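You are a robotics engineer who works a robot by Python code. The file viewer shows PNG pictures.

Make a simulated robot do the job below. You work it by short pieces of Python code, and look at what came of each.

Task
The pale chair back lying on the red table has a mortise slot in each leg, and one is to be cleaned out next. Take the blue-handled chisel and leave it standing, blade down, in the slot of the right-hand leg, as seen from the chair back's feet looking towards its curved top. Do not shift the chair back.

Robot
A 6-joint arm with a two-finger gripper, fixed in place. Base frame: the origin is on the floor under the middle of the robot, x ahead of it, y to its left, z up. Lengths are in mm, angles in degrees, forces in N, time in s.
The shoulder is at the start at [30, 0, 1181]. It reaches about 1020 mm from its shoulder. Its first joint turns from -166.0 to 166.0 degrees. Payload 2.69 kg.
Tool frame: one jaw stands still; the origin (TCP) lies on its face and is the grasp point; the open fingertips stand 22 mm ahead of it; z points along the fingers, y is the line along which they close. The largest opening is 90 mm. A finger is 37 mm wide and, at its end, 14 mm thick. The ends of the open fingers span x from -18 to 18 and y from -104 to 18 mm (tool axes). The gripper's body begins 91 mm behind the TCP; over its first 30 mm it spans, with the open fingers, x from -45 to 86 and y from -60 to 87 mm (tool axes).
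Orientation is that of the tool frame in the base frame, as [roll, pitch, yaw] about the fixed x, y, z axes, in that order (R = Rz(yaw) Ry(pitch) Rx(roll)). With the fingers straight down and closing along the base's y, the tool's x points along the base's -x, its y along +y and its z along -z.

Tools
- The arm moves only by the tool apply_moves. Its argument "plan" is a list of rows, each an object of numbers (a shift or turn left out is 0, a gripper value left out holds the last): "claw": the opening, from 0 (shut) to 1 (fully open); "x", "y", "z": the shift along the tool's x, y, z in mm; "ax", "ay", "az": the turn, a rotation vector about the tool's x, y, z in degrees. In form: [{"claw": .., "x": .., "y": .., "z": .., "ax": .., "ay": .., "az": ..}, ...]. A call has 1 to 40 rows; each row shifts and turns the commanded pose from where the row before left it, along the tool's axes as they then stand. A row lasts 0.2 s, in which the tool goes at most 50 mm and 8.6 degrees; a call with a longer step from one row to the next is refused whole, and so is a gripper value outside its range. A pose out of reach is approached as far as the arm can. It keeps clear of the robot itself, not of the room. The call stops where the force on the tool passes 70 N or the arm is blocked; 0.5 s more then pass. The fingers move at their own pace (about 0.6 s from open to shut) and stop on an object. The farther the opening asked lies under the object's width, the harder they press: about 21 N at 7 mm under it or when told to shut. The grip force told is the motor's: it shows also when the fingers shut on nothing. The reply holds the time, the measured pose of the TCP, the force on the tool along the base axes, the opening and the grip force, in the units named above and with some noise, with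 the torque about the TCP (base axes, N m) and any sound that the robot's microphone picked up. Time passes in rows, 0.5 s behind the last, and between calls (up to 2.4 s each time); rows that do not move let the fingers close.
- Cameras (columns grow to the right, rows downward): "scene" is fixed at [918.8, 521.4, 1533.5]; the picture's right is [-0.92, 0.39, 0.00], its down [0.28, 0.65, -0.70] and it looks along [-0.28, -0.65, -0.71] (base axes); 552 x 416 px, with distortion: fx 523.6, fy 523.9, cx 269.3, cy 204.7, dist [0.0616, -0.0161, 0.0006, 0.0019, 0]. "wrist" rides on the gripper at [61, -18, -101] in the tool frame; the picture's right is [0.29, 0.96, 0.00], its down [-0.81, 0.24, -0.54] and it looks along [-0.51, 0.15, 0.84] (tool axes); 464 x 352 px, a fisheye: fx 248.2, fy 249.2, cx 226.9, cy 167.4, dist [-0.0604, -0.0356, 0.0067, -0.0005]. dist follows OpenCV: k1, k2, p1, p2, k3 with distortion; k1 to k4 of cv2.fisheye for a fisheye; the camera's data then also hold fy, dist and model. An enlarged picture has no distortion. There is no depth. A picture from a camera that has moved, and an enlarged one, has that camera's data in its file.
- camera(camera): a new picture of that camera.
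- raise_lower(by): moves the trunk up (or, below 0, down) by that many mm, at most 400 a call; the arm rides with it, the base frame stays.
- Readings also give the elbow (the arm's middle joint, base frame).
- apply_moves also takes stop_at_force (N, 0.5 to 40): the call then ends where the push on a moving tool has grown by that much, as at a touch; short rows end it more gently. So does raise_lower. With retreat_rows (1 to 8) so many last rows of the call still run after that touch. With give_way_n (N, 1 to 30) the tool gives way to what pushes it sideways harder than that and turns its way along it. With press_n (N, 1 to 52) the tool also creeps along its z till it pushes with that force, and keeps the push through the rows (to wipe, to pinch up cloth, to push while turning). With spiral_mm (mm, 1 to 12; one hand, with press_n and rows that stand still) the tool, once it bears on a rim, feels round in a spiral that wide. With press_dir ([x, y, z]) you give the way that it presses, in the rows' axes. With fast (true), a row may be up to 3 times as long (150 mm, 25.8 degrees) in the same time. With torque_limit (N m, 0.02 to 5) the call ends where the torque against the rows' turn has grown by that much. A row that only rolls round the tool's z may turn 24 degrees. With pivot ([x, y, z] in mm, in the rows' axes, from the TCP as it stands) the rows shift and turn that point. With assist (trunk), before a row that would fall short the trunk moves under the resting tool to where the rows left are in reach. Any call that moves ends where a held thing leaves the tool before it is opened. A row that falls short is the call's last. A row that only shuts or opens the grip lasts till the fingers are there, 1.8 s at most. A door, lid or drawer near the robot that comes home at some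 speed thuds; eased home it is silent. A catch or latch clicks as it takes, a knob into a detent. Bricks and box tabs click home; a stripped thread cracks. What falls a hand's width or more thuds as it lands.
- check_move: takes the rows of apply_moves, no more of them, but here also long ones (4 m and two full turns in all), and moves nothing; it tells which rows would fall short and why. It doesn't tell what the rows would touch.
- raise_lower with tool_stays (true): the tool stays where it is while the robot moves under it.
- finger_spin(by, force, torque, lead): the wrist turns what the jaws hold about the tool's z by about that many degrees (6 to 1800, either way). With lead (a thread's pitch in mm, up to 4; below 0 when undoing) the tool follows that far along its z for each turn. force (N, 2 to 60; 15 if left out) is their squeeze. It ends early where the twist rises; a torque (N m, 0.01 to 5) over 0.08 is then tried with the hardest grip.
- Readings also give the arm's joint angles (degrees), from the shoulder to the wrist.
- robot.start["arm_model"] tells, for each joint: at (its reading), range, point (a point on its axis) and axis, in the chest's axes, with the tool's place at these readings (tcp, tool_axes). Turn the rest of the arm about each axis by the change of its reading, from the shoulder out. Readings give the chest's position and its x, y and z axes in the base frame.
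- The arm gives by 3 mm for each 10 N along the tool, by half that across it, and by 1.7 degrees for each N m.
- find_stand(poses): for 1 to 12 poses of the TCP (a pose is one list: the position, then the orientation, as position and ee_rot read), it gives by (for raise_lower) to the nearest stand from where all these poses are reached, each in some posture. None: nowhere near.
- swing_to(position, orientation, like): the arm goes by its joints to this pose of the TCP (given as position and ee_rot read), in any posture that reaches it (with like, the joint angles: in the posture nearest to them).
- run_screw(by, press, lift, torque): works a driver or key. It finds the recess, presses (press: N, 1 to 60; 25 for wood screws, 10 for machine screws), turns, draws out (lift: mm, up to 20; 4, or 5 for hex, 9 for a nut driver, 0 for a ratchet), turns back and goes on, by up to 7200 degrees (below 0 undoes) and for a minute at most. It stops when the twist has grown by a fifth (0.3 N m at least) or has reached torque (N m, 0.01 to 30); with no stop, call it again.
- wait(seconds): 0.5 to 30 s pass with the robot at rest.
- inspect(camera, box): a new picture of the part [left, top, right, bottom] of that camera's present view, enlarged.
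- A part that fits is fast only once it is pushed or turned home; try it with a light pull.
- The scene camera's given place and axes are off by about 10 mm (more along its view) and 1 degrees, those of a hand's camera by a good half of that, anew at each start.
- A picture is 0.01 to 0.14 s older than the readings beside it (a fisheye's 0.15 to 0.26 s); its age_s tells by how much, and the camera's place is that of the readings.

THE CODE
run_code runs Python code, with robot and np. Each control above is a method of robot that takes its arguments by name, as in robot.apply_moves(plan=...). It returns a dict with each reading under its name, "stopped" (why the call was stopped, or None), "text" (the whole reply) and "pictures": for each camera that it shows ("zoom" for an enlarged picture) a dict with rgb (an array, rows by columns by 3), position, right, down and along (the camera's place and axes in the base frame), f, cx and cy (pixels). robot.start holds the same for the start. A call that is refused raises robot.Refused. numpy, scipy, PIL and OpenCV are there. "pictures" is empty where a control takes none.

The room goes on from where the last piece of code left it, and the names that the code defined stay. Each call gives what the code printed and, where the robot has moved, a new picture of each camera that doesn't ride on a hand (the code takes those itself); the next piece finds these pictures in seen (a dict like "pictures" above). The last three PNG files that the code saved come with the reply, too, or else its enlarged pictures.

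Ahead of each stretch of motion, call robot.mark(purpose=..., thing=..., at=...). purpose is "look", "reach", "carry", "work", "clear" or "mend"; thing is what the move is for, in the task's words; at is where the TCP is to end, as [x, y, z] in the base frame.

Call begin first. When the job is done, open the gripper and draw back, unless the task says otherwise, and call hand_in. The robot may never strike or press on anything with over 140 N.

Request:
begin()

```text
The code runs in /workdir/runs/start0.
time_s: 0.0
position: [511.9, -155.0, 1119.3]
ee_rot: [180.0, -0.1, -180.0]
force: [-0.6, 0.4, 0.1]
ft_torque: [0.01, -0.01, 0.0]
width: 90.1
gripper_force: 0.0
joint angles: [17.9, 20.2, 0.0, 105.7, 0.0, 53.9, -18.0]
elbow: [199.7, -55.6, 1547.0]
trunk travel left (down, up): [-249.0, 291.0]
chest position: [2.9, -1.1, 1179.5]
chest axes: [[1.0, 0.0002, -0.0027], [-0.0002, 1.0, 0.0008], [0.0027, -0.0008, 1.0]]
at 0 s; pictures: scene
```

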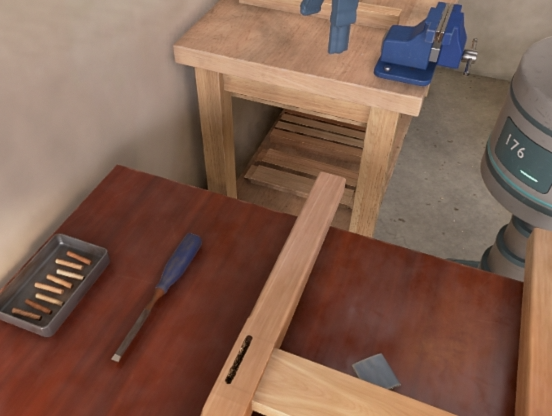

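```python
from PIL import Image
import cv2
print(robot.start.keys())
print(robot.start['arm_model'])
for k,v in robot.start['pictures'].items():
    print(k,{a:b for a,b in v.items() if a!='rgb'})
w=robot.camera(camera='wrist')
print(w['text'])
for k,v in w['pictures'].items():
    print(k,{a:b for a,b in v.items() if a!='rgb'})
def save(p,name,s=2):
    im=Image.fromarray(np.asarray(p['rgb']).astype(np.uint8))
    im=im.resize((im.width*s,im.height*s),Image.LANCZOS); im.save(name)
w0=w['pictures']['wrist']
s0=robot.camera(camera='scene')['pictures']['scene']
save(w0,'w0.png'); save(s0,'s0.png')
```

```text
dict_keys(['stopped', 'text', 'time_s', 'position', 'ee_rot', 'force', 'ft_torque', 'width', 'gripper_force', 'joint angles', 'elbow', 'trunk travel left (down, up)', 'chest position', 'chest axes', 'pictures', 'arm_model'])
{'at': [17.95, 20.24, 0.0, 105.73, 0.02, 53.93, -17.97], 'range': [[-164.0, 164.0], [-84.0, 118.0], [0.0, 0.0], [2.0, 147.0], [-164.0, 164.0], [-115.0, 115.0], [-172.0, 172.0]], 'point': [[27.3, 0.8, -172.4], [26.9, 0.9, 0.7], [66.6, -12.0, 115.0], [194.7, -53.5, 368.1], [309.1, -90.6, 330.1], [505.5, -154.2, 181.1], [505.8, -154.2, 111.1]], 'axis': [[0.0027, -0.0008, -1.0], [0.3082, 0.9513, 0.0001], [0.0, 0.0, 0.0], [0.3082, 0.9513, 0.0001], [0.7715, -0.2498, -0.5852], [0.3083, 0.9513, 0.0003], [0.0042, -0.001, -1.0]], 'slides': [False, False, False, False, False, False, False], 'tcp': [506.5, -154.4, -56.9], 'tool_axes': [[-1.0, -0.0001, -0.0042], [-0.0001, 1.0, -0.001], [0.0042, -0.001, -1.0]]}
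scene {'position': array([ 918.8,  521.4, 1533.5]), 'right': array([-0.9196,  0.3928,  0.    ]), 'down': array([ 0.2797,  0.6548, -0.7022]), 'along': array([-0.2758, -0.6457, -0.712 ]), 'f': 523.6, 'cx': 269.3, 'cy': 204.7, 'fy': 523.9, 'dist': array([ 0.0616, -0.0161,  0.0006,  0.0019,  0.    ]), 'model': 'radial', 'age_s': 0.072}
wrist {'position': array([ 451.5, -173.4, 1219.3]), 'right': array([-0.2865,  0.9581,  0.0013]), 'down': array([0.8096, 0.2414, 0.5351]), 'along': array([ 0.5124,  0.1543, -0.8447]), 'f': 248.2, 'cx': 226.9, 'cy': 167.4, 'fy': 249.2, 'dist': array([-0.0604, -0.0356,  0.0067, -0.0005]), 'model': 'fisheye', 'age_s': 0.232}
taken
wrist {'position': array([ 451.5, -173.4, 1219.3]), 'right': array([-0.2865,  0.9581,  0.0013]), 'down': array([0.8096, 0.2414, 0.5351]), 'along': array([ 0.5124,  0.1543, -0.8447]), 'f': 248.2, 'cx': 226.9, 'cy': 167.4, 'fy': 249.2, 'dist': array([-0.0604, -0.0356,  0.0067, -0.0005]), 'model': 'fisheye', 'age_s': 0.232}
at 0 s; pictures: w0.png, s0.png
```

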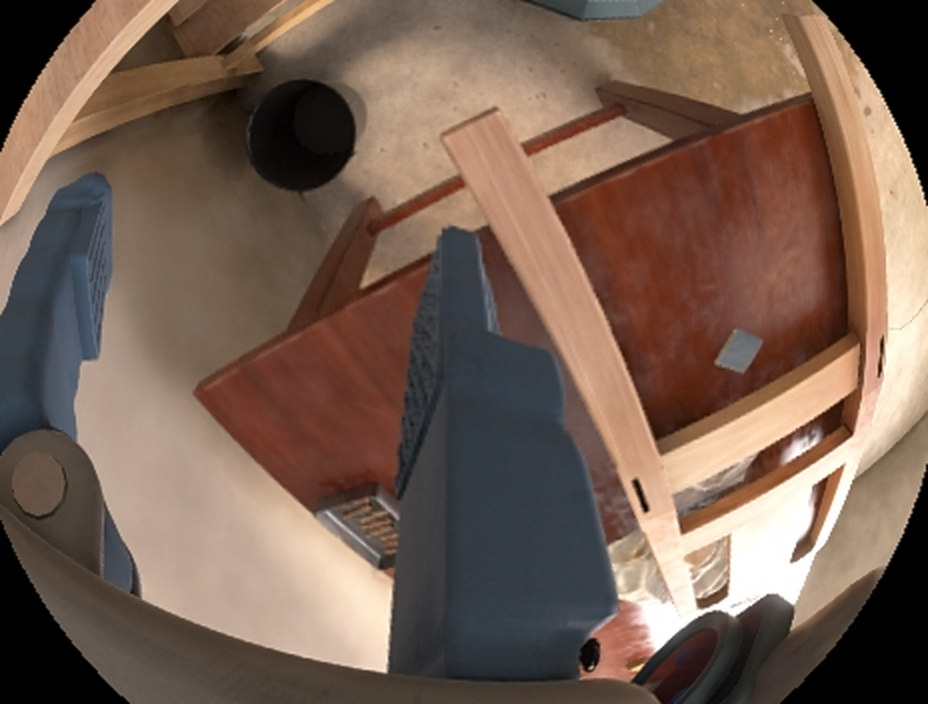

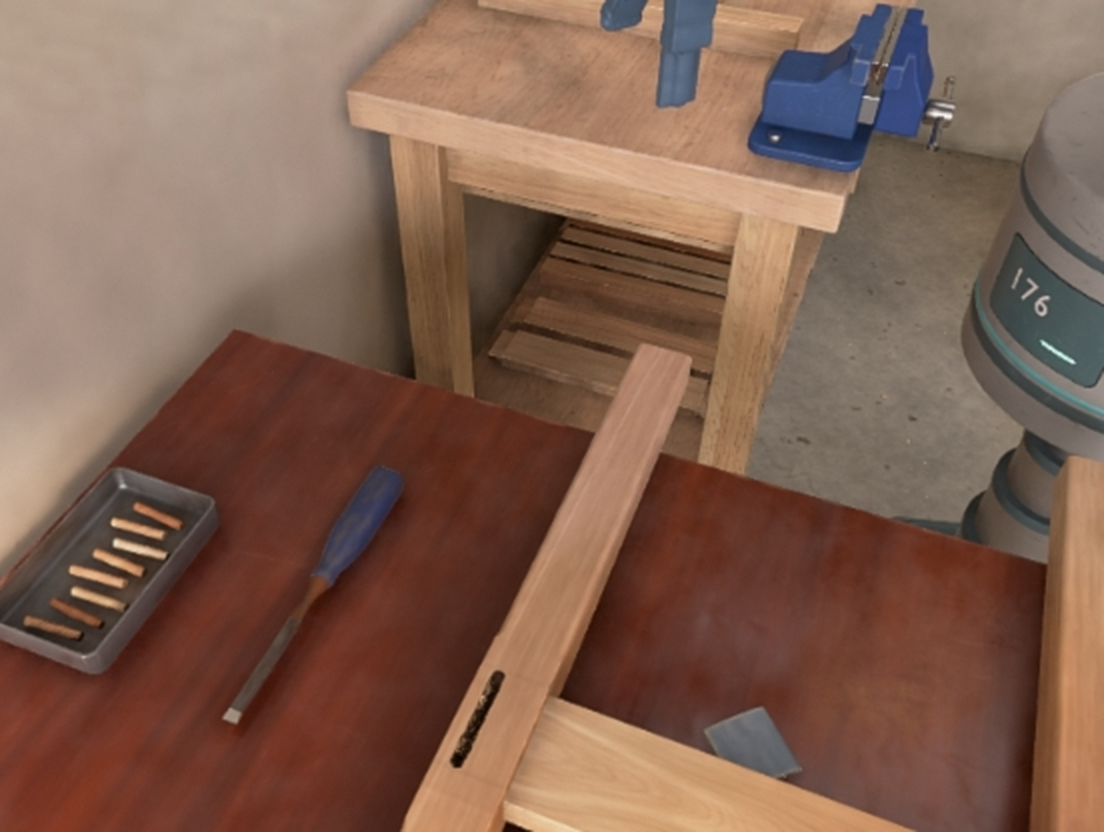

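```python
def ray(p,u,v):
    K=np.array([[p['f'],0,p['cx']],[0,p.get('fy',p['f']),p['cy']],[0,0,1.]])
    pt=np.array([[[u,v]]],float)
    m=p.get('model')
    if m=='fisheye': x,y=cv2.fisheye.undistortPoints(pt,K,np.array(p['dist'],float))[0,0]
    elif 'dist' in p and p['dist'] is not None: x,y=cv2.undistortPoints(pt,K,np.array(p['dist'],float))[0,0]
    else: x,y=(u-K[0,2])/K[0,0],(v-K[1,2])/K[1,1]
    d=x*np.array(p['right'])+y*np.array(p['down'])+np.array(p['along'])
    return np.array(p['position'],float),d/np.linalg.norm(d)
def proj(p,X):
    X=np.atleast_2d(np.array(X,float))-p['position']
    c=np.stack([X@p['right'],X@p['down'],X@p['along']],1)
    K=np.array([[p['f'],0,p['cx']],[0,p.get('fy',p['f']),p['cy']],[0,0,1.]])
    m=p.get('model')
    if m=='fisheye': return cv2.fisheye.projectPoints(c[None],np.zeros(3),np.zeros(3),K,np.array(p['dist'],float))[0][0]
    d=np.array(p['dist'],float) if p.get('dist') is not None else np.zeros(5)
    return cv2.projectPoints(c,np.zeros(3),np.zeros(3),K,d)[0][:,0]
def onz(p,u,v,z):
    o,d=ray(p,u,v); return o+d*(z-o[2])/d[2]
def tri(rs):
    A=np.zeros((3,3));b=np.zeros(3)
    for o,d in rs:
        M=np.eye(3)-np.outer(d,d);A+=M;b+=M@o
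    X=np.linalg.solve(A,b)
    return X,[round(float(np.linalg.norm(np.cross(X-o,d))),1) for o,d in rs]
np.set_printoptions(precision=1,suppress=True)
for n,a,b in [('tablecorner',(235,330),(196,389)),('foot1',(640,345),(441,134)),('foot2',(690,356),(498,108)),('slot',(477,718),(641,494)),('plate',(753,742),(739,350))]:
    print(n,tri([ray(s0,a[0]/2-.25,a[1]/2-.25),ray(w0,b[0]/2-.25,b[1]/2-.25)]))
z1=robot.inspect(camera='scene',box=[90,220,230,375])['pictures']['zoom']
z2=robot.inspect(camera='scene',box=[190,315,290,405])['pictures']['zoom']
z3=robot.inspect(camera='wrist',box=[280,130,464,330])['pictures']['zoom']
print({a:b for a,b in z1.items() if a!='rgb'},z1['rgb'].shape)
```

```text
tablecorner (array([ 882.8, -385.6,  791.7]), [3.0, 3.0])
foot1 (array([ 514.1, -165.5,  825. ]), [0.4, 0.4])
foot2 (array([ 478.8, -128.7,  828.4]), [0.7, 0.7])
slot (array([817.8, 173.1, 865.6]), [0.8, 0.8])
plate (array([626.9, 236.2, 799.5]), [2.7, 2.7])
{'position': array([ 918.8,  521.4, 1533.5]), 'right': array([-0.9,  0.4,  0. ]), 'down': array([ 0.3,  0.7, -0.7]), 'along': array([-0.3, -0.6, -0.7]), 'f': 1419.5, 'cx': 570.8, 'cy': -41.3, 'age_s': 0.072} (417, 552, 3)
at 0 s; pictures: 004_zoom.png, 005_zoom.png, 006_zoom.png
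```

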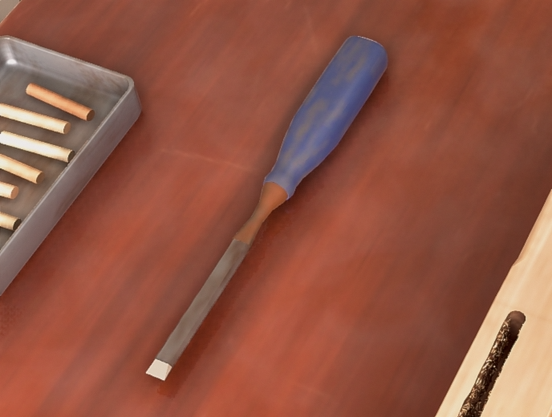

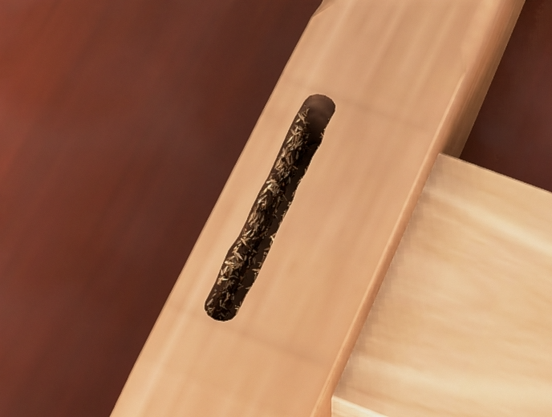

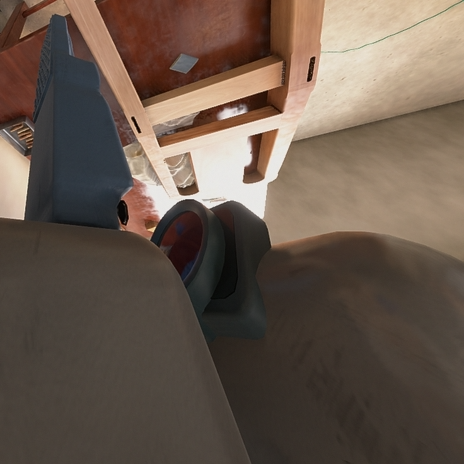

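```python
np.set_printoptions(precision=2,suppress=True)
def zoom(cam,box,name=None,s=2):
    z=robot.inspect(camera=cam,box=[int(b) for b in box])['pictures']['zoom']
    if name: save(z,name,s)
    return z
za=zoom('scene',[140,228,220,300],'za.png')
zb=zoom('scene',[90,295,180,368],'zb.png')
zc=zoom('scene',[205,328,275,390],'zc.png')
for n,(u,v),h in [('butt',(368,47),808),('ferrule',(278,187),806),('tip',(155,377),797)]:
    print(n,onz(z1,u,v,h))
for u,v in [(322,96),(218,321),(303,105),(334,112),(205,305),(236,312)]:
    print(onz(z2,u,v,865))
```

```text
butt [ 796.85 -113.28  808.  ]
ferrule [882.53 -26.61 806.  ]
tip [979.71  66.32 797.  ]
[789.04 146.34 865.  ]
[842.99 201.96 865.  ]
[795.51 146.94 865.  ]
[787.71 152.88 865.  ]
[844.76 195.96 865.  ]
[837.33 201.43 865.  ]
at 0 s; pictures: za.png, zb.png, zc.png
```

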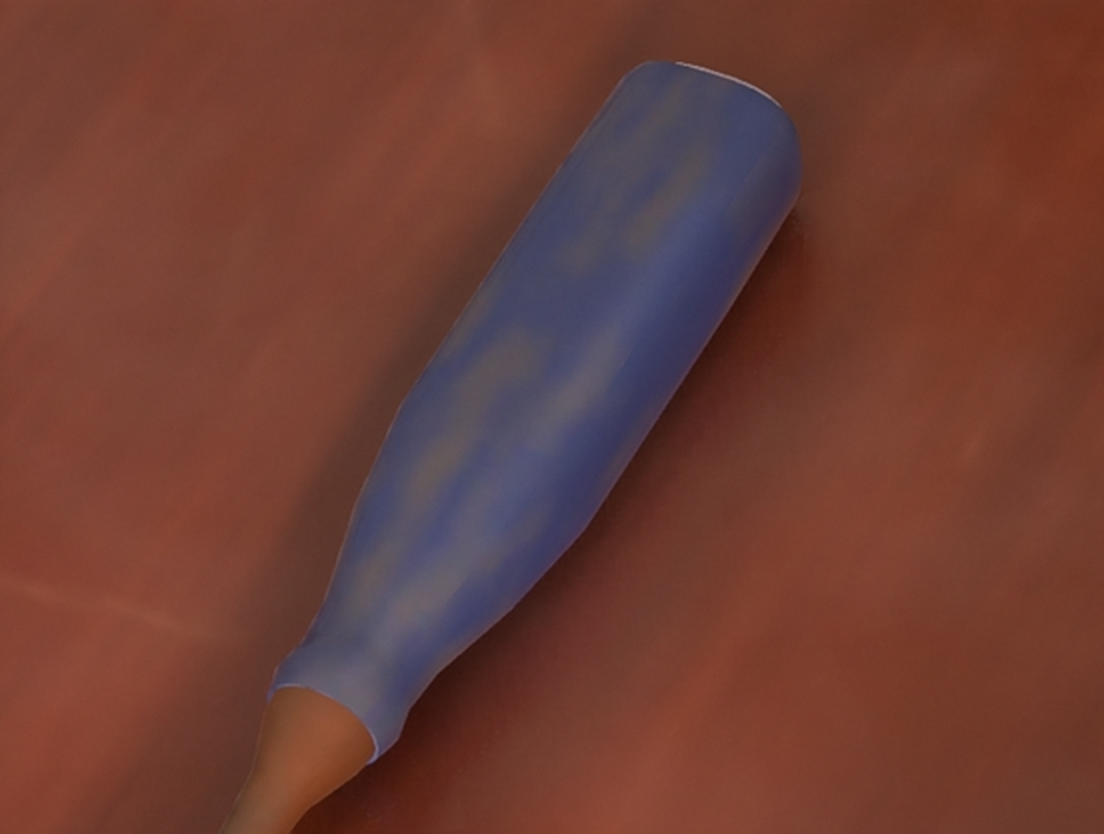

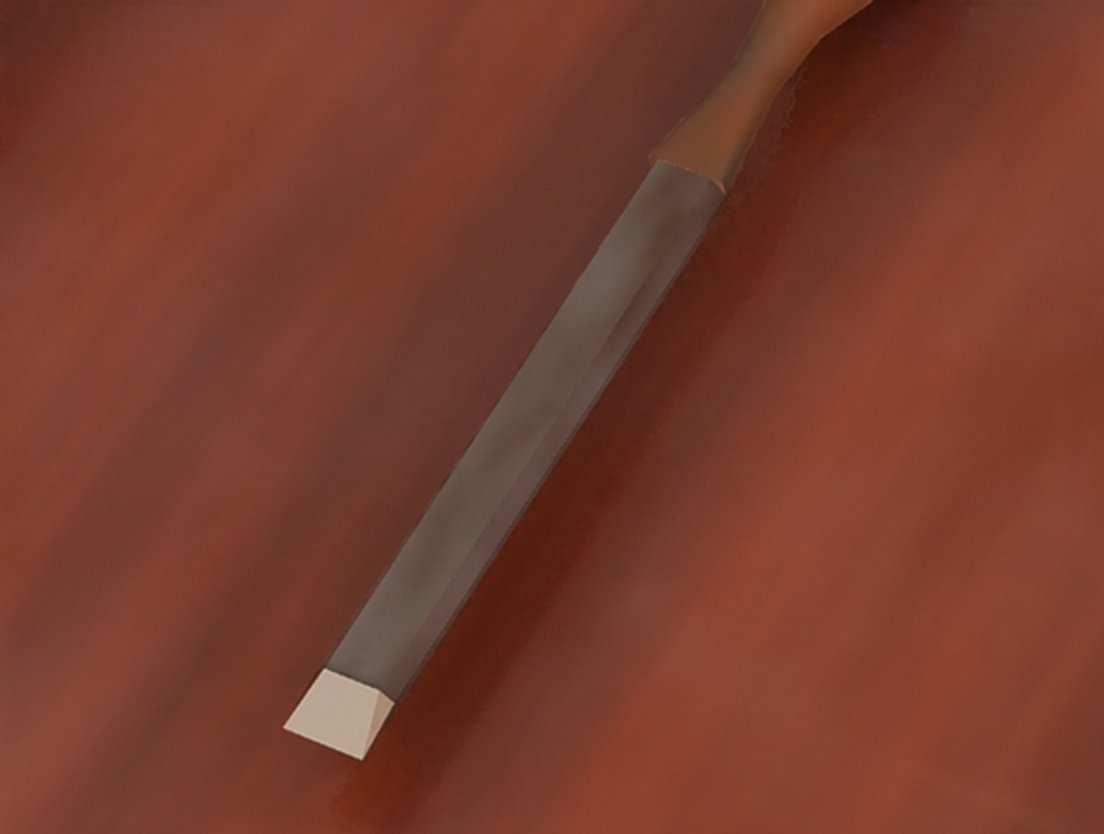

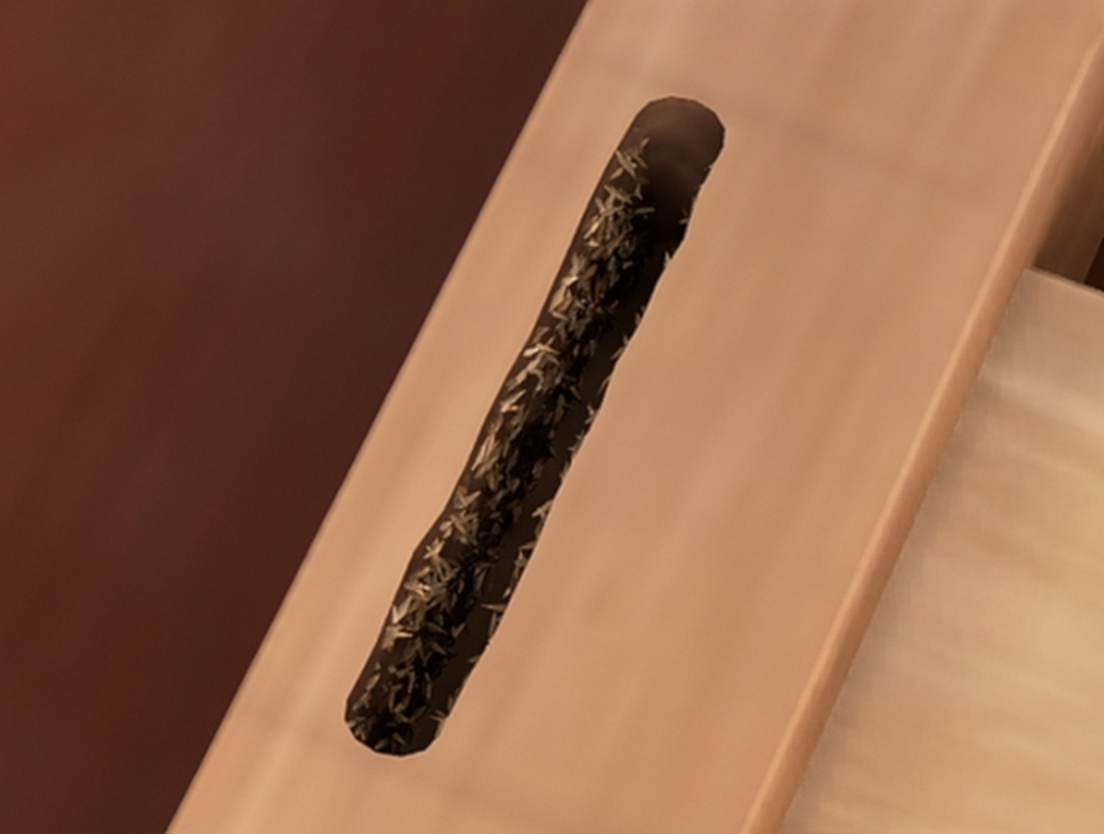

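```python
def h(u,v,s=2): return ((u+.5)/s-.5,(v+.5)/s-.5)
a=onz(zb,*h(284,727),797);b=onz(zb,*h(362,759),797);print(a,b,np.linalg.norm(a-b))
a=onz(zb,*h(650,160),802);b=onz(zb,*h(727,193),802);print(a,b,np.linalg.norm(a-b))
a=onz(za,*h(400,405),808);b=onz(za,*h(600,505),808);print(a,b,np.linalg.norm(a-b))
a=onz(za,*h(620,80),808);b=onz(za,*h(800,175),808);print(a,b,np.linalg.norm(a-b))
wa=zoom('wrist',[295,222,345,272],'wa.png')
wb=zoom('wrist',[205,35,275,105],'wb.png')
wc=zoom('wrist',[300,140,450,310],'wc.png')
```

```text
[983.91  61.53 797.  ] [975.31  70.24 797.  ] 12.239027004835267
[917.84  -3.27 802.  ] [909.1    6.46 802.  ] 13.07560321856275
[858.76 -75.53 808.  ] [836.44 -45.52 808.  ] 37.40054550442999
[ 809.33 -125.29  808.  ] [789.21 -95.26 808.  ] 36.1466816076617
at 0 s; pictures: wa.png, wb.png, wc.png
```

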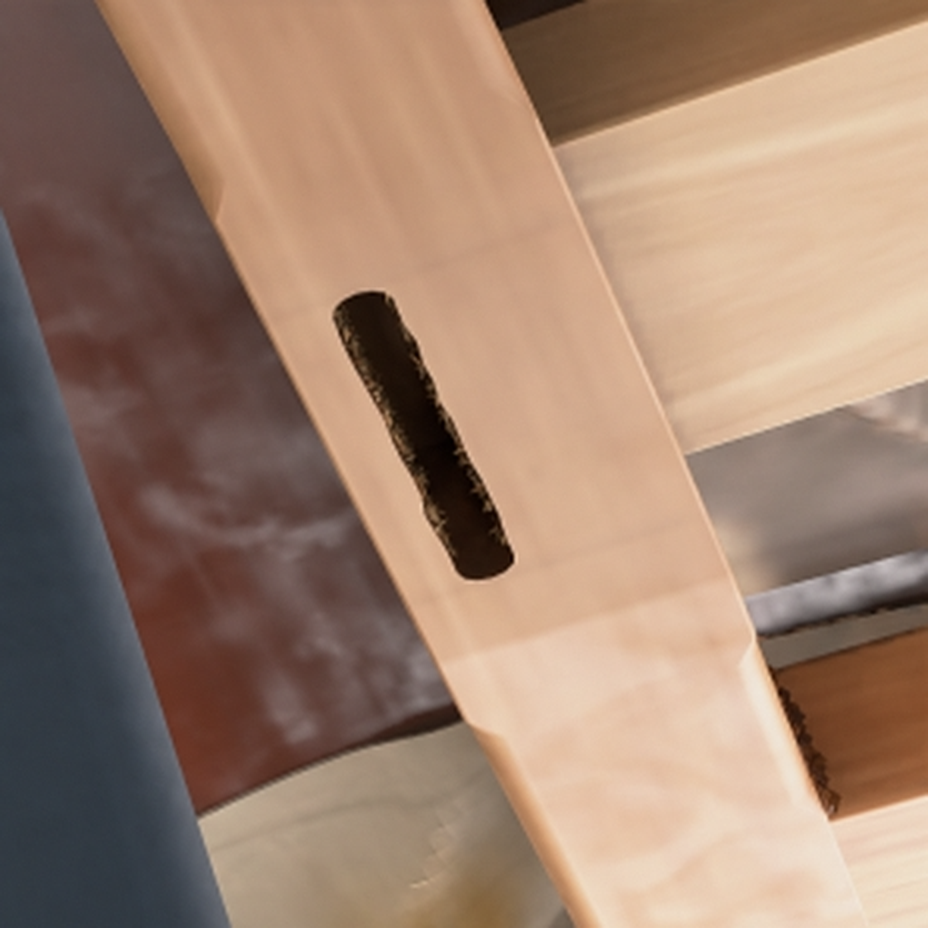

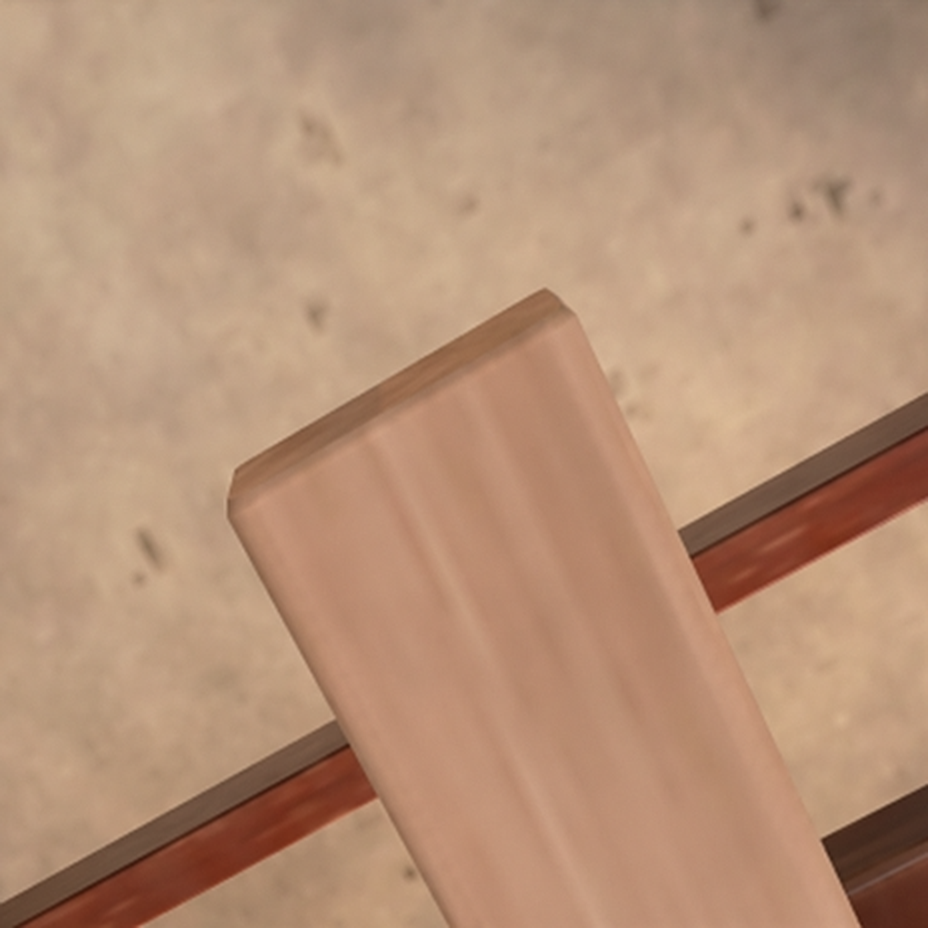

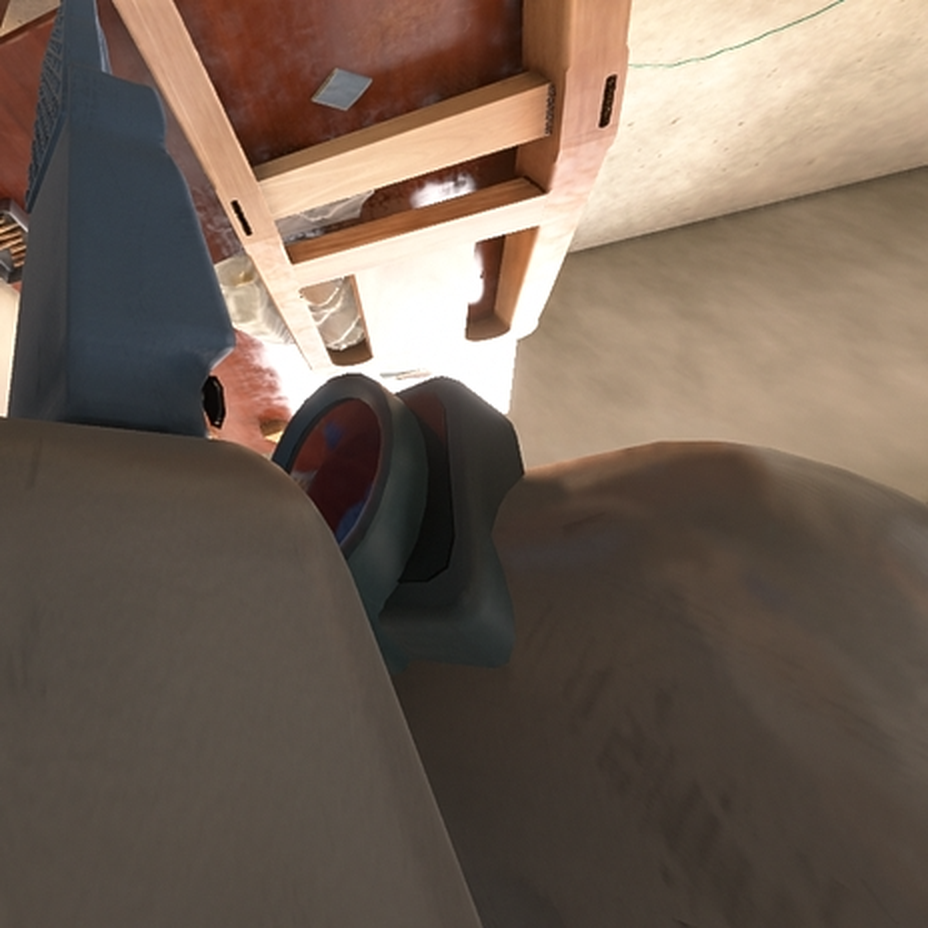

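```python
from scipy.spatial.transform import Rotation as Rot, Slerp
zg=zoom('scene',[290,0,380,68],'zg.png')
wf=zoom('wrist',[0,60,290,300],'wf.png')
def eul(R): return Rot.from_matrix(R).as_euler('xyz',degrees=True)
def mat(e): return Rot.from_euler('xyz',e,degrees=True).as_matrix()
def unit(v): v=np.array(v,float); return v/np.linalg.norm(v)
up=np.array([0,0,1.])
a=unit([979.7-796.9,66.3+113.3,0]); s=unit([54,55.6,0]); n=np.array([s[1],-s[0],0])
for al in (0,20,30):
    r=np.radians(al)
    zt=-up*np.cos(r)+a*np.sin(r); yt=np.cross(up,a); Rg=np.stack([np.cross(yt,zt),yt,zt],1)
    zt=n*np.cos(r)-up*np.sin(r); yt=-s; Rf=np.stack([np.cross(yt,zt),yt,zt],1)
    print(al,eul(Rg),eul(Rf),Rg.T@a,Rf.T@-up)
    print(robot.find_stand(poses=[[845,-65,822,*eul(Rg)],[818,173,1100,*eul(Rf)],[818,173,1020,*eul(Rf)]])['text'])
```

```text
solution.py:74: UserWarning: Gimbal lock detected. Setting third angle to zero since it is not possible to uniquely determine all angles.
0 [-180.      0.   -135.51] [135.84 -90.     0.  ] [-1. -0.  0.] [-1.  0.  0.]
by: None
20 [-180.     20.   -135.51] [180.   -70.   -44.16] [-0.94 -0.    0.34] [-0.94  0.    0.34]
by: None
30 [-180.     30.   -135.51] [180.   -60.   -44.16] [-0.87 -0.    0.5 ] [-0.87  0.    0.5 ]
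by: None
at 0 s; pictures: scene, zg.png, wf.png
```

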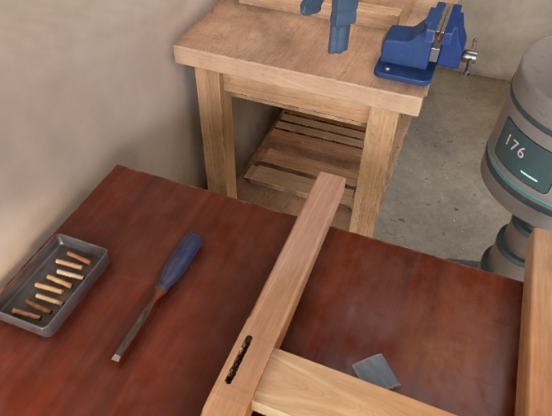

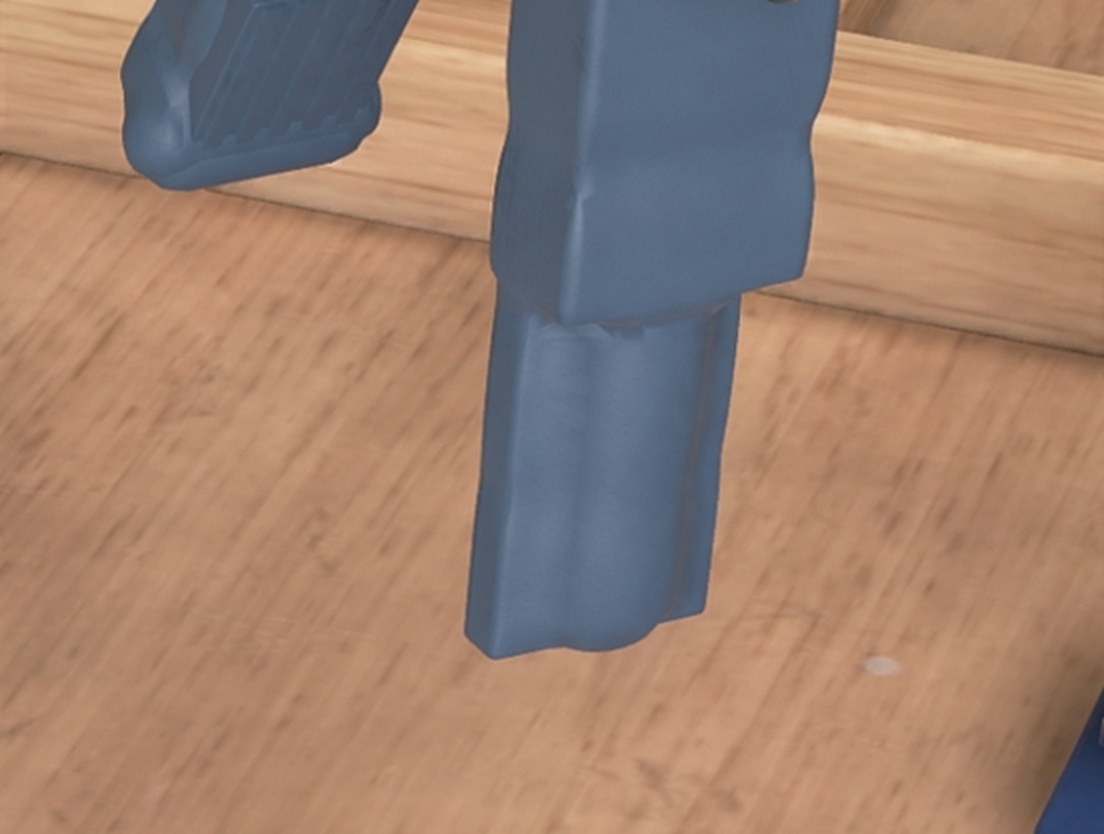

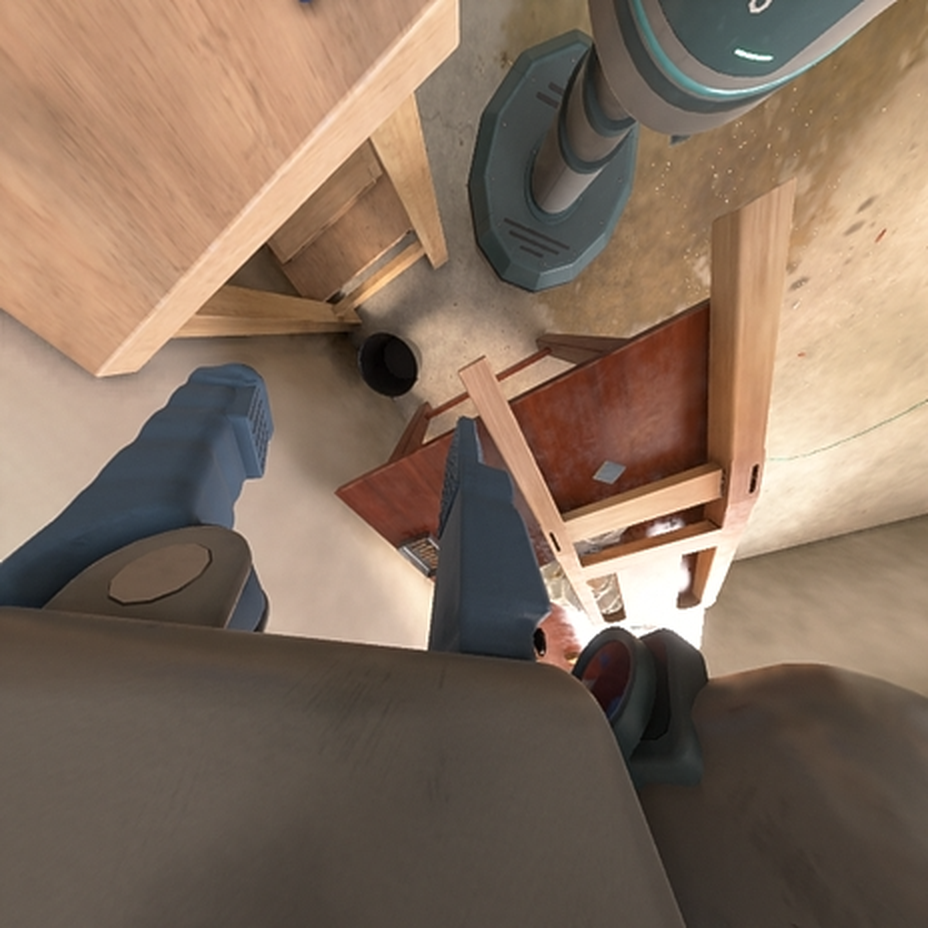

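```python
from scipy.optimize import least_squares
am=robot.start['arm_model']
C0=np.array(robot.start['chest position']); CA=np.array(robot.start['chest axes']).T
def fk(q,dz=0,full=False):
    T=np.eye(4); pts=[]
    for i in range(7):
        ax=np.array(am['axis'][i]); p=np.array(am['point'][i])
        pts.append(C0+[0,0,dz]+CA@(T[:3,:3]@p+T[:3,3]))
        if np.linalg.norm(ax)<.5: continue
        R=Rot.from_rotvec(unit(ax)*np.radians(q[i]-am['at'][i])).as_matrix()
        M=np.eye(4);M[:3,:3]=R;M[:3,3]=p-R@p
        T=T@M
    P=C0+[0,0,dz]+CA@(T[:3,:3]@np.array(am['tcp'])+T[:3,3]); R=CA@T[:3,:3]@np.array(am['tool_axes']).T
    return (P,R,pts) if full else (P,R)
idx=[0,1,3,4,5,6]
lo=np.array([am['range'][i][0] for i in idx]);hi=np.array([am['range'][i][1] for i in idx])
def ik(P,R,q0=None,dz=0):
    q0=np.array(am['at'] if q0 is None else q0,float)
    def f(x):
        q=np.zeros(7);q[idx]=x;p,r=fk(q,dz)
        return np.r_[p-P,300*Rot.from_matrix(r@R.T).as_rotvec()]
    r=least_squares(f,np.clip(q0[idx],lo+.01,hi-.01),bounds=(lo,hi))
    q=np.zeros(7);q[idx]=r.x
    return q,round(float(np.linalg.norm(r.fun)),1)
def RG(al,a=a):
    r=np.radians(al); zt=-up*np.cos(r)+a*np.sin(r); yt=np.cross(up,a); return np.stack([np.cross(yt,zt),yt,zt],1)
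def RF(al,sg=1):
    r=np.radians(al); zt=sg*n*np.cos(r)-up*np.sin(r); yt=-sg*s; return np.stack([np.cross(yt,zt),yt,zt],1)
print(fk(am['at']))
for al in (10,20,25,30,35,40,45):
    print(al)
    for P,R in [([845,-65,822],RG(al)),([818,173,1100],RF(al)),([818,173,1020],RF(al))]:
        print('  ',ik(np.array(P,float),R),ik(np.array(P,float),R,dz=-130),robot.find_stand(poses=[[*P,*eul(R)]])['text'])
```

```text
(array([ 509.28, -155.35, 1121.11]), array([[-1., -0.,  0.],
       [-0.,  1., -0.],
       [-0., -0., -1.]]))
10
   (array([  6.8 ,  93.44,   0.  ,  11.59,   8.38,  67.31, -53.9 ]), 13.4) (array([  6.82,  84.  ,   0.  ,  11.59,   7.97,  77.53, -52.51]), 5.7) by: None
   (array([-28.48,  62.96,   0.  ,  63.01, -91.95,  70.14, -55.22]), 0.0) (array([-28.48,  53.23,   0.  ,  61.36, -87.83,  70.16, -67.32]), 0.0) by: 0.0
   (array([-28.48,  70.84,   0.  ,  59.93, -93.67,  70.38, -50.13]), 0.0) (array([-28.48,  58.75,   0.  ,  63.34, -90.54,  70.06, -59.35]), 0.0) by: -100.0
20
   (array([  9.16,  87.89,   0.  ,  25.1 ,  19.32,  56.36, -62.91]), 0.0) (array([  9.16,  73.24,   0.  ,  35.6 ,  18.49,  60.28, -61.34]), 0.0) by: None
   (array([-27.65,  60.07,   0.  ,  62.26, -81.57,  64.49, -62.82]), 0.0) (array([-27.65,  51.72,   0.  ,  57.96, -75.96,  66.96, -76.42]), 0.0) by: 0.0
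   (array([-27.65,  67.23,   0.  ,  60.74, -84.29,  63.79, -56.59]), 0.0) (array([-27.65,  56.34,   0.  ,  61.62, -79.55,  65.21, -67.58]), 0.0) by: 0.0
25
   (array([ 10.33,  84.31,   0.  ,  34.1 ,  26.88,  49.79, -70.24]), 0.0) (array([ 10.33,  70.56,   0.  ,  42.47,  25.06,  54.62, -67.26]), 0.0) by: None
   (array([-27.04,  58.99,   0.  ,  61.29, -75.75,  62.28, -67.46]), 0.0) (array([-27.04,  51.4 ,   0.  ,  55.6 , -69.61,  66.25, -81.53]), 0.0) by: 0.0
   (array([-27.04,  65.79,   0.  ,  60.52, -78.94,  60.96, -60.77]), 0.0) (array([-27.04,  55.51,   0.  ,  60.16, -73.48,  63.5 , -72.44]), 0.0) by: 0.0
30
   (array([ 11.48,  82.47,   0.  ,  39.73,  35.37,  45.7 , -78.42]), 0.0) (array([ 11.48,  68.82,   0.  ,  47.68,  32.51,  50.42, -74.15]), 0.0) by: None
   (array([-26.31,  58.18,   0.  ,  59.91, -69.52,  60.61, -72.62]), 0.0) (array([-26.31,  51.41,   0.  ,  52.74, -63.1 ,  66.24, -86.89]), 0.0) by: 0.0
   (array([-26.31,  64.61,   0.  ,  59.86, -73.07,  58.56, -65.6 ]), 0.0) (array([-26.31,  54.97,   0.  ,  58.29, -67.08,  62.4 , -77.72]), 0.0) by: 0.0
35
   (array([ 12.62,  81.52,   0.  ,  43.74,  44.57,  43.32, -87.32]), 0.0) (array([ 12.62,  67.73,   0.  ,  51.82,  40.76,  47.52, -81.89]), 0.0) by: -100.0
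   (array([-25.47,  57.66,   0.  ,  58.1 , -62.92,  59.6 , -78.2 ]), 0.0) (array([-25.47,  51.8 ,   0.  ,  49.3 , -56.52,  67.03, -92.37]), 0.0) by: 0.0
   (array([-25.47,  63.72,   0.  ,  58.77, -66.7 ,  56.74, -71.04]), 0.0) (array([-25.47,  54.74,   0.  ,  55.97, -60.43,  62.  , -83.3 ]), 0.0) by: 0.0
40
   (array([ 13.71,  81.22,   0.  ,  46.65,  54.02,  42.44, -96.47]), 0.0) (array([ 13.71,  67.17,   0.  ,  55.15,  49.53,  45.88, -90.2 ]), 0.0) by: -100.0
   (array([-24.53,  57.47,   0.  ,  55.84, -56.07,  59.34, -84.07]), 0.0) (array([-24.53,  52.64,   0.  ,  45.18, -50.  ,  68.7 , -97.84]), 0.0) by: 0.0
   (array([-24.53,  63.13,   0.  ,  57.23, -59.89,  55.59, -76.98]), 0.0) (array([-24.53,  54.86,   0.  ,  53.16, -53.65,  62.39, -89.03]), 0.0) by: 0.0
45
   (array([  14.74,   81.45,    0.  ,   48.67,   63.16,   42.9 , -105.26]), 0.0) (array([ 14.74,  67.06,   0.  ,  57.8 ,  58.43,  45.47, -98.67]), 0.0) by: -100.0
   (array([-23.5 ,  57.63,   0.  ,  53.09, -49.12,  59.9 , -90.06]), 0.0) (array([ -23.5 ,   54.07,    0.  ,   40.1 ,  -43.65,   71.37, -103.21]), 0.0) by: 0.0
   (array([-23.5 ,  62.88,   0.  ,  55.22, -52.76,  55.24, -83.28]), 0.0) (array([-23.5 ,  55.37,   0.  ,  49.79, -46.89,  63.62, -94.76]), 0.0) by: 0.0
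at 0 s; pictures: scene
```

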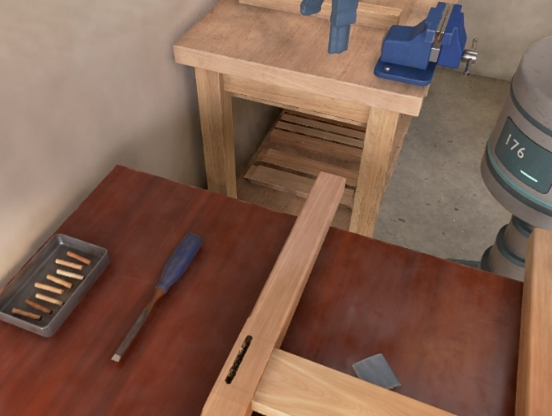

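```python
P0=np.array(robot.start['position']);R0=mat(robot.start['ee_rot'])
def row(Pa,Ra,Pb,Rb,claw=None):
    d=Ra.T@(np.array(Pb,float)-Pa); r=Rot.from_matrix(Ra.T@Rb).as_rotvec(degrees=True)
    o=dict(x=d[0],y=d[1],z=d[2],ax=r[0],ay=r[1],az=r[2]); o={k:float(v) for k,v in o.items()}
    if claw is not None:o['claw']=float(claw)
    return o
for al in (15,20,25,30):
    ps=[(P0,R0),(np.array([790,-120,950.]),RG(al)),(np.array([833,-78,822.]),RG(al)),(np.array([820,-85,960.]),RG(al)),(np.array([818,173,1110.]),RF(al)),(np.array([818,173,1020.]),RF(al))]
    print(al,robot.check_move(plan=[row(*ps[i],*ps[i+1]) for i in range(len(ps)-1)])['text'])
# fingers
def ont(p,u,v,ax,val,P=P0,R=R0):
    o,d=ray(p,u,v); o=R.T@(o-P); d=R.T@d; return o+d*(val-o[ax])/d[ax]
for uv in [(467,635),(495,658),(705,612),(190,150),(365,110),(175,190),(360,148)]:
    print(uv,ont(zg,*h(*uv),2,22))
wg=zoom('wrist',[190,100,290,200],'wg.png')
wh=zoom('wrist',[10,80,70,190],'wh.png')
print(proj(wg,P0+(R0@np.array([[15,0,22],[-15,0,22],[0,0,0]]).T).T)*2)
```

```text
15 every row is in reach
20 every row is in reach
25 every row is in reach
30 every row is in reach
(467, 635) [-13.22  -2.73  22.  ]
(495, 658) [-12.59   4.03  22.  ]
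(705, 612) [18.72  4.46 22.  ]
(190, 150) [  14.62 -144.29   22.  ]
(365, 110) [  44.35 -145.73   22.  ]
(175, 190) [   6.99 -133.58   22.  ]
(360, 148) [  38.02 -134.9    22.  ]
[[413.91 220.68]
 [275.54 632.  ]
 [341.6  626.48]]
at 0 s; pictures: scene, wg.png, wh.png
```

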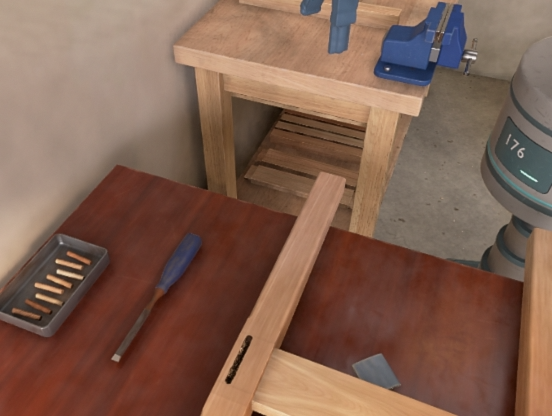

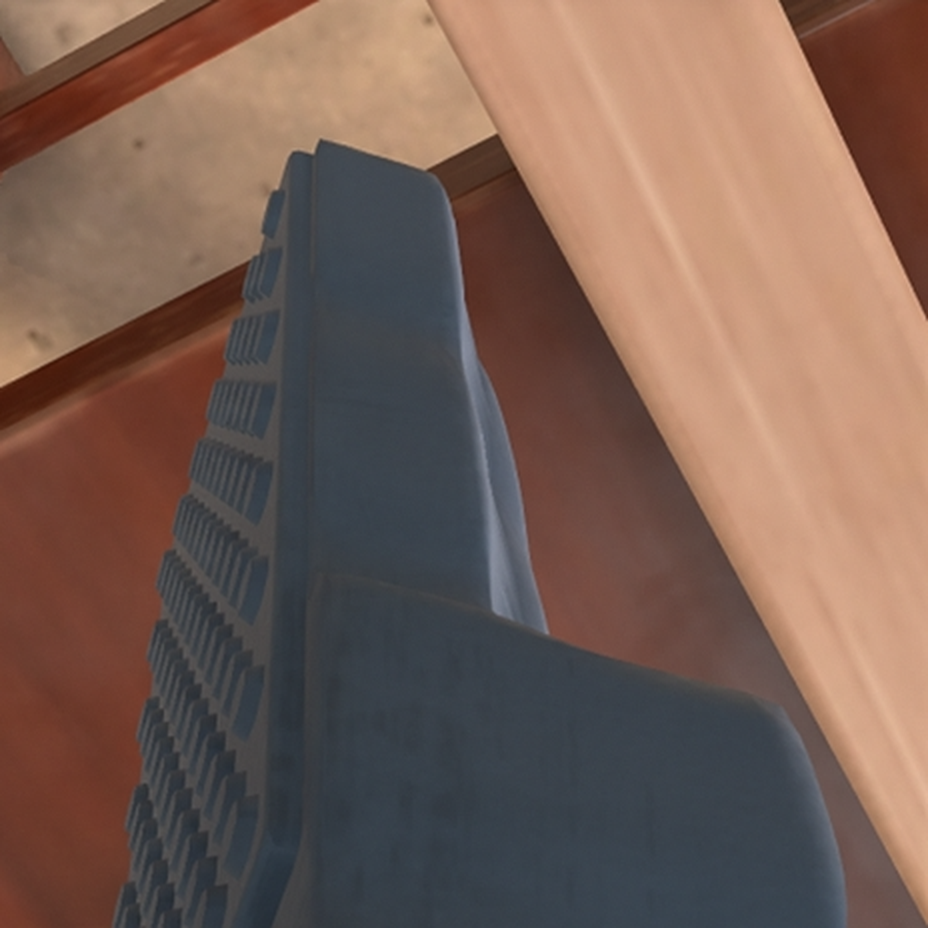

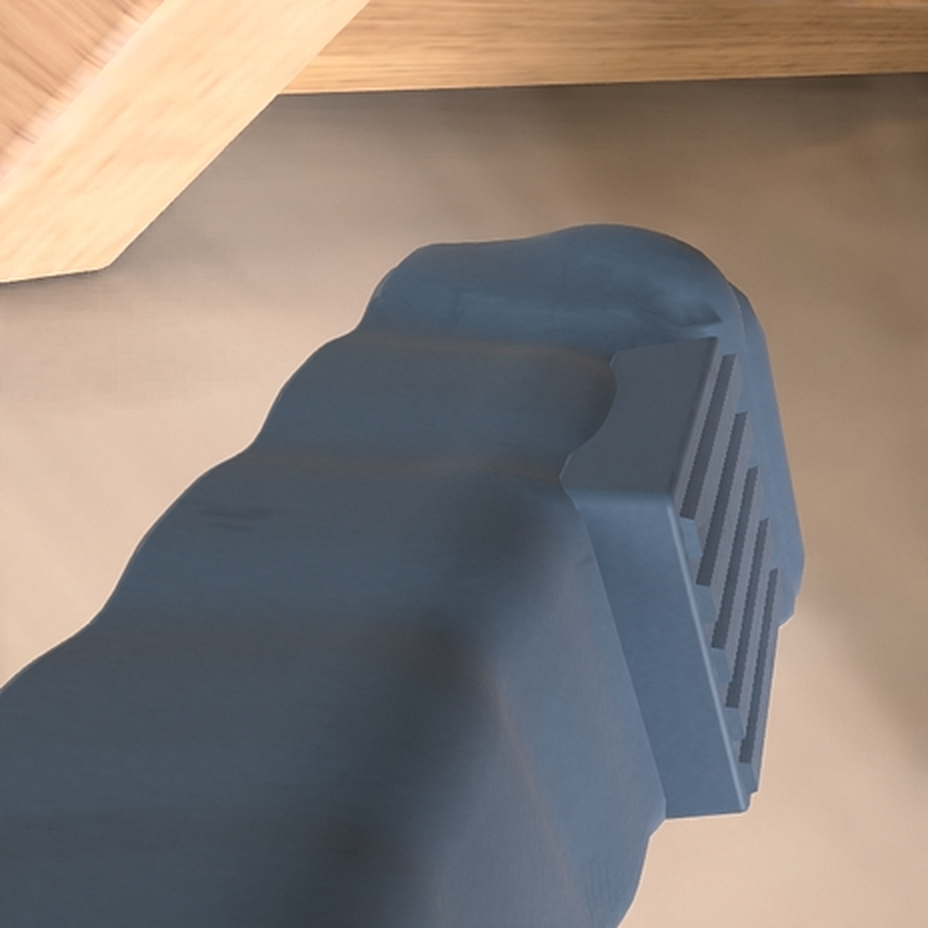

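```python
def tot(X,P=P0,R=R0): return R.T@(np.array(X)-P)
X,e=tri([ray(zg,*h(705,612)),ray(wg,*h(435,175))]);print('fixed tip',tot(X),e)
X,e=tri([ray(zg,*h(362,108)),ray(wh,*h(718,338))]);print('pad front corner',tot(X),e)
for uv in [(718,338),(668,495),(600,225),(735,355),(695,520)]:
    print(uv,ont(wh,*h(*uv),0,14))
print(ont(wh,*h(747,810),0,-14))
for uv in [(320,140),(292,155),(268,195),(435,175),(780,705)]:
    print(uv,ont(wg,*h(*uv),0,15.5))
for al in (10,15,20):
    for dz in (0,-100): print(al,dz,ik(np.array([822,-65,822.]),RG(al),dz=dz))
```

```text
fixed tip [18.93  1.34 23.15] [1.5, 1.5]
pad front corner [ 15.98 -95.34  -5.51] [0.3, 0.3]
(718, 338) [ 14.   -98.7   -1.89]
(668, 495) [ 14.   -82.88 -27.74]
(600, 225) [  14.   -121.54   15.45]
(735, 355) [ 14.   -95.71  -4.22]
(695, 520) [ 14.   -79.61 -29.92]
[-14.   -83.28 -27.23]
(320, 140) [15.5  -6.01 29.65]
(292, 155) [15.5  -7.72 25.71]
(268, 195) [15.5  -9.01 18.29]
(435, 175) [15.5   1.4  29.31]
(780, 705) [ 15.5   14.74 -23.  ]
10 0 (array([  7.02,  86.97,   0.  ,  25.37,   8.88,  61.68, -55.32]), 0.0)
10 -100 (array([  7.02,  75.35,   0.  ,  34.2 ,   8.67,  64.43, -54.84]), 0.0)
15 0 (array([  8.22,  82.51,   0.  ,  35.66,  14.84,  53.53, -60.69]), 0.0)
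15 -100 (array([  8.22,  71.96,   0.  ,  42.04,  14.12,  57.56, -59.43]), 0.0)
20 0 (array([  9.44,  79.99,   0.  ,  42.21,  21.9 ,  47.82, -67.31]), 0.0)
20 -100 (array([  9.44,  69.66,   0.  ,  47.94,  20.5 ,  52.12, -65.14]), 0.0)
at 0 s; pictures: none, as the robot has not moved
```

```python
def zat(cam,X,half,name=None,ref=None):
    ref=ref or robot.camera(camera=cam)['pictures'][cam]
    u,v=proj(ref,X)[0]; H,W=ref['rgb'].shape[:2]
    if not(0<=u<W and 0<=v<H): return None
    return zoom(cam,[max(0,u-half),max(0,v-half),min(W,u+half),min(H,v+half)],name)
def sheet(ps,name,cols=2,s=1):
    ims=[Image.fromarray(p['rgb'].astype(np.uint8)) if p is not None else Image.new('RGB',(10,10)) for p in ps]
    W=max(i.width for i in ims)*s;H=max(i.height for i in ims)*s
    o=Image.new('RGB',(W*cols,H*((len(ims)+cols-1)//cols)))
    for k,i in enumerate(ims): o.paste(i.resize((i.width*s,i.height*s),Image.LANCZOS),(W*(k%cols),H*(k//cols)))
    o.save(name)
LM=dict(plate=[627,236,799],corner=[883,-386,792],slot=[818,173,865],foot=[496,-147,826])
V0={k:zat('wrist',X,25,ref=w0) for k,X in LM.items()}
VS={k:zat('scene',X,35,ref=s0) for k,X in LM.items()}
sheet(list(V0.values()),'v0.png'); sheet(list(VS.values()),'vs.png')
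def tiles(cam='wrist'):
    out=[]
    for v in range(0,280,66):
        for u in range(40,380,66):
            out.append(zoom(cam,[u,v,u+76,v+76]))
    return out
T0=tiles()
poses=[(P0,R0)]
print({k:v for k,v in V0['plate'].items() if k!='rgb'})
sheet(list(V0.values()),'v0.png'); sheet(list(VS.values()),'vs.png')
```

```text
{'position': array([ 451.5, -173.4, 1219.3]), 'right': array([-0.29,  0.96,  0.  ]), 'down': array([0.81, 0.24, 0.54]), 'along': array([ 0.51,  0.15, -0.84]), 'f': 1406.8, 'cx': -731.4, 'cy': 184.3, 'age_s': 0.232}
at 0 s; pictures: v0.png, vs.png
```

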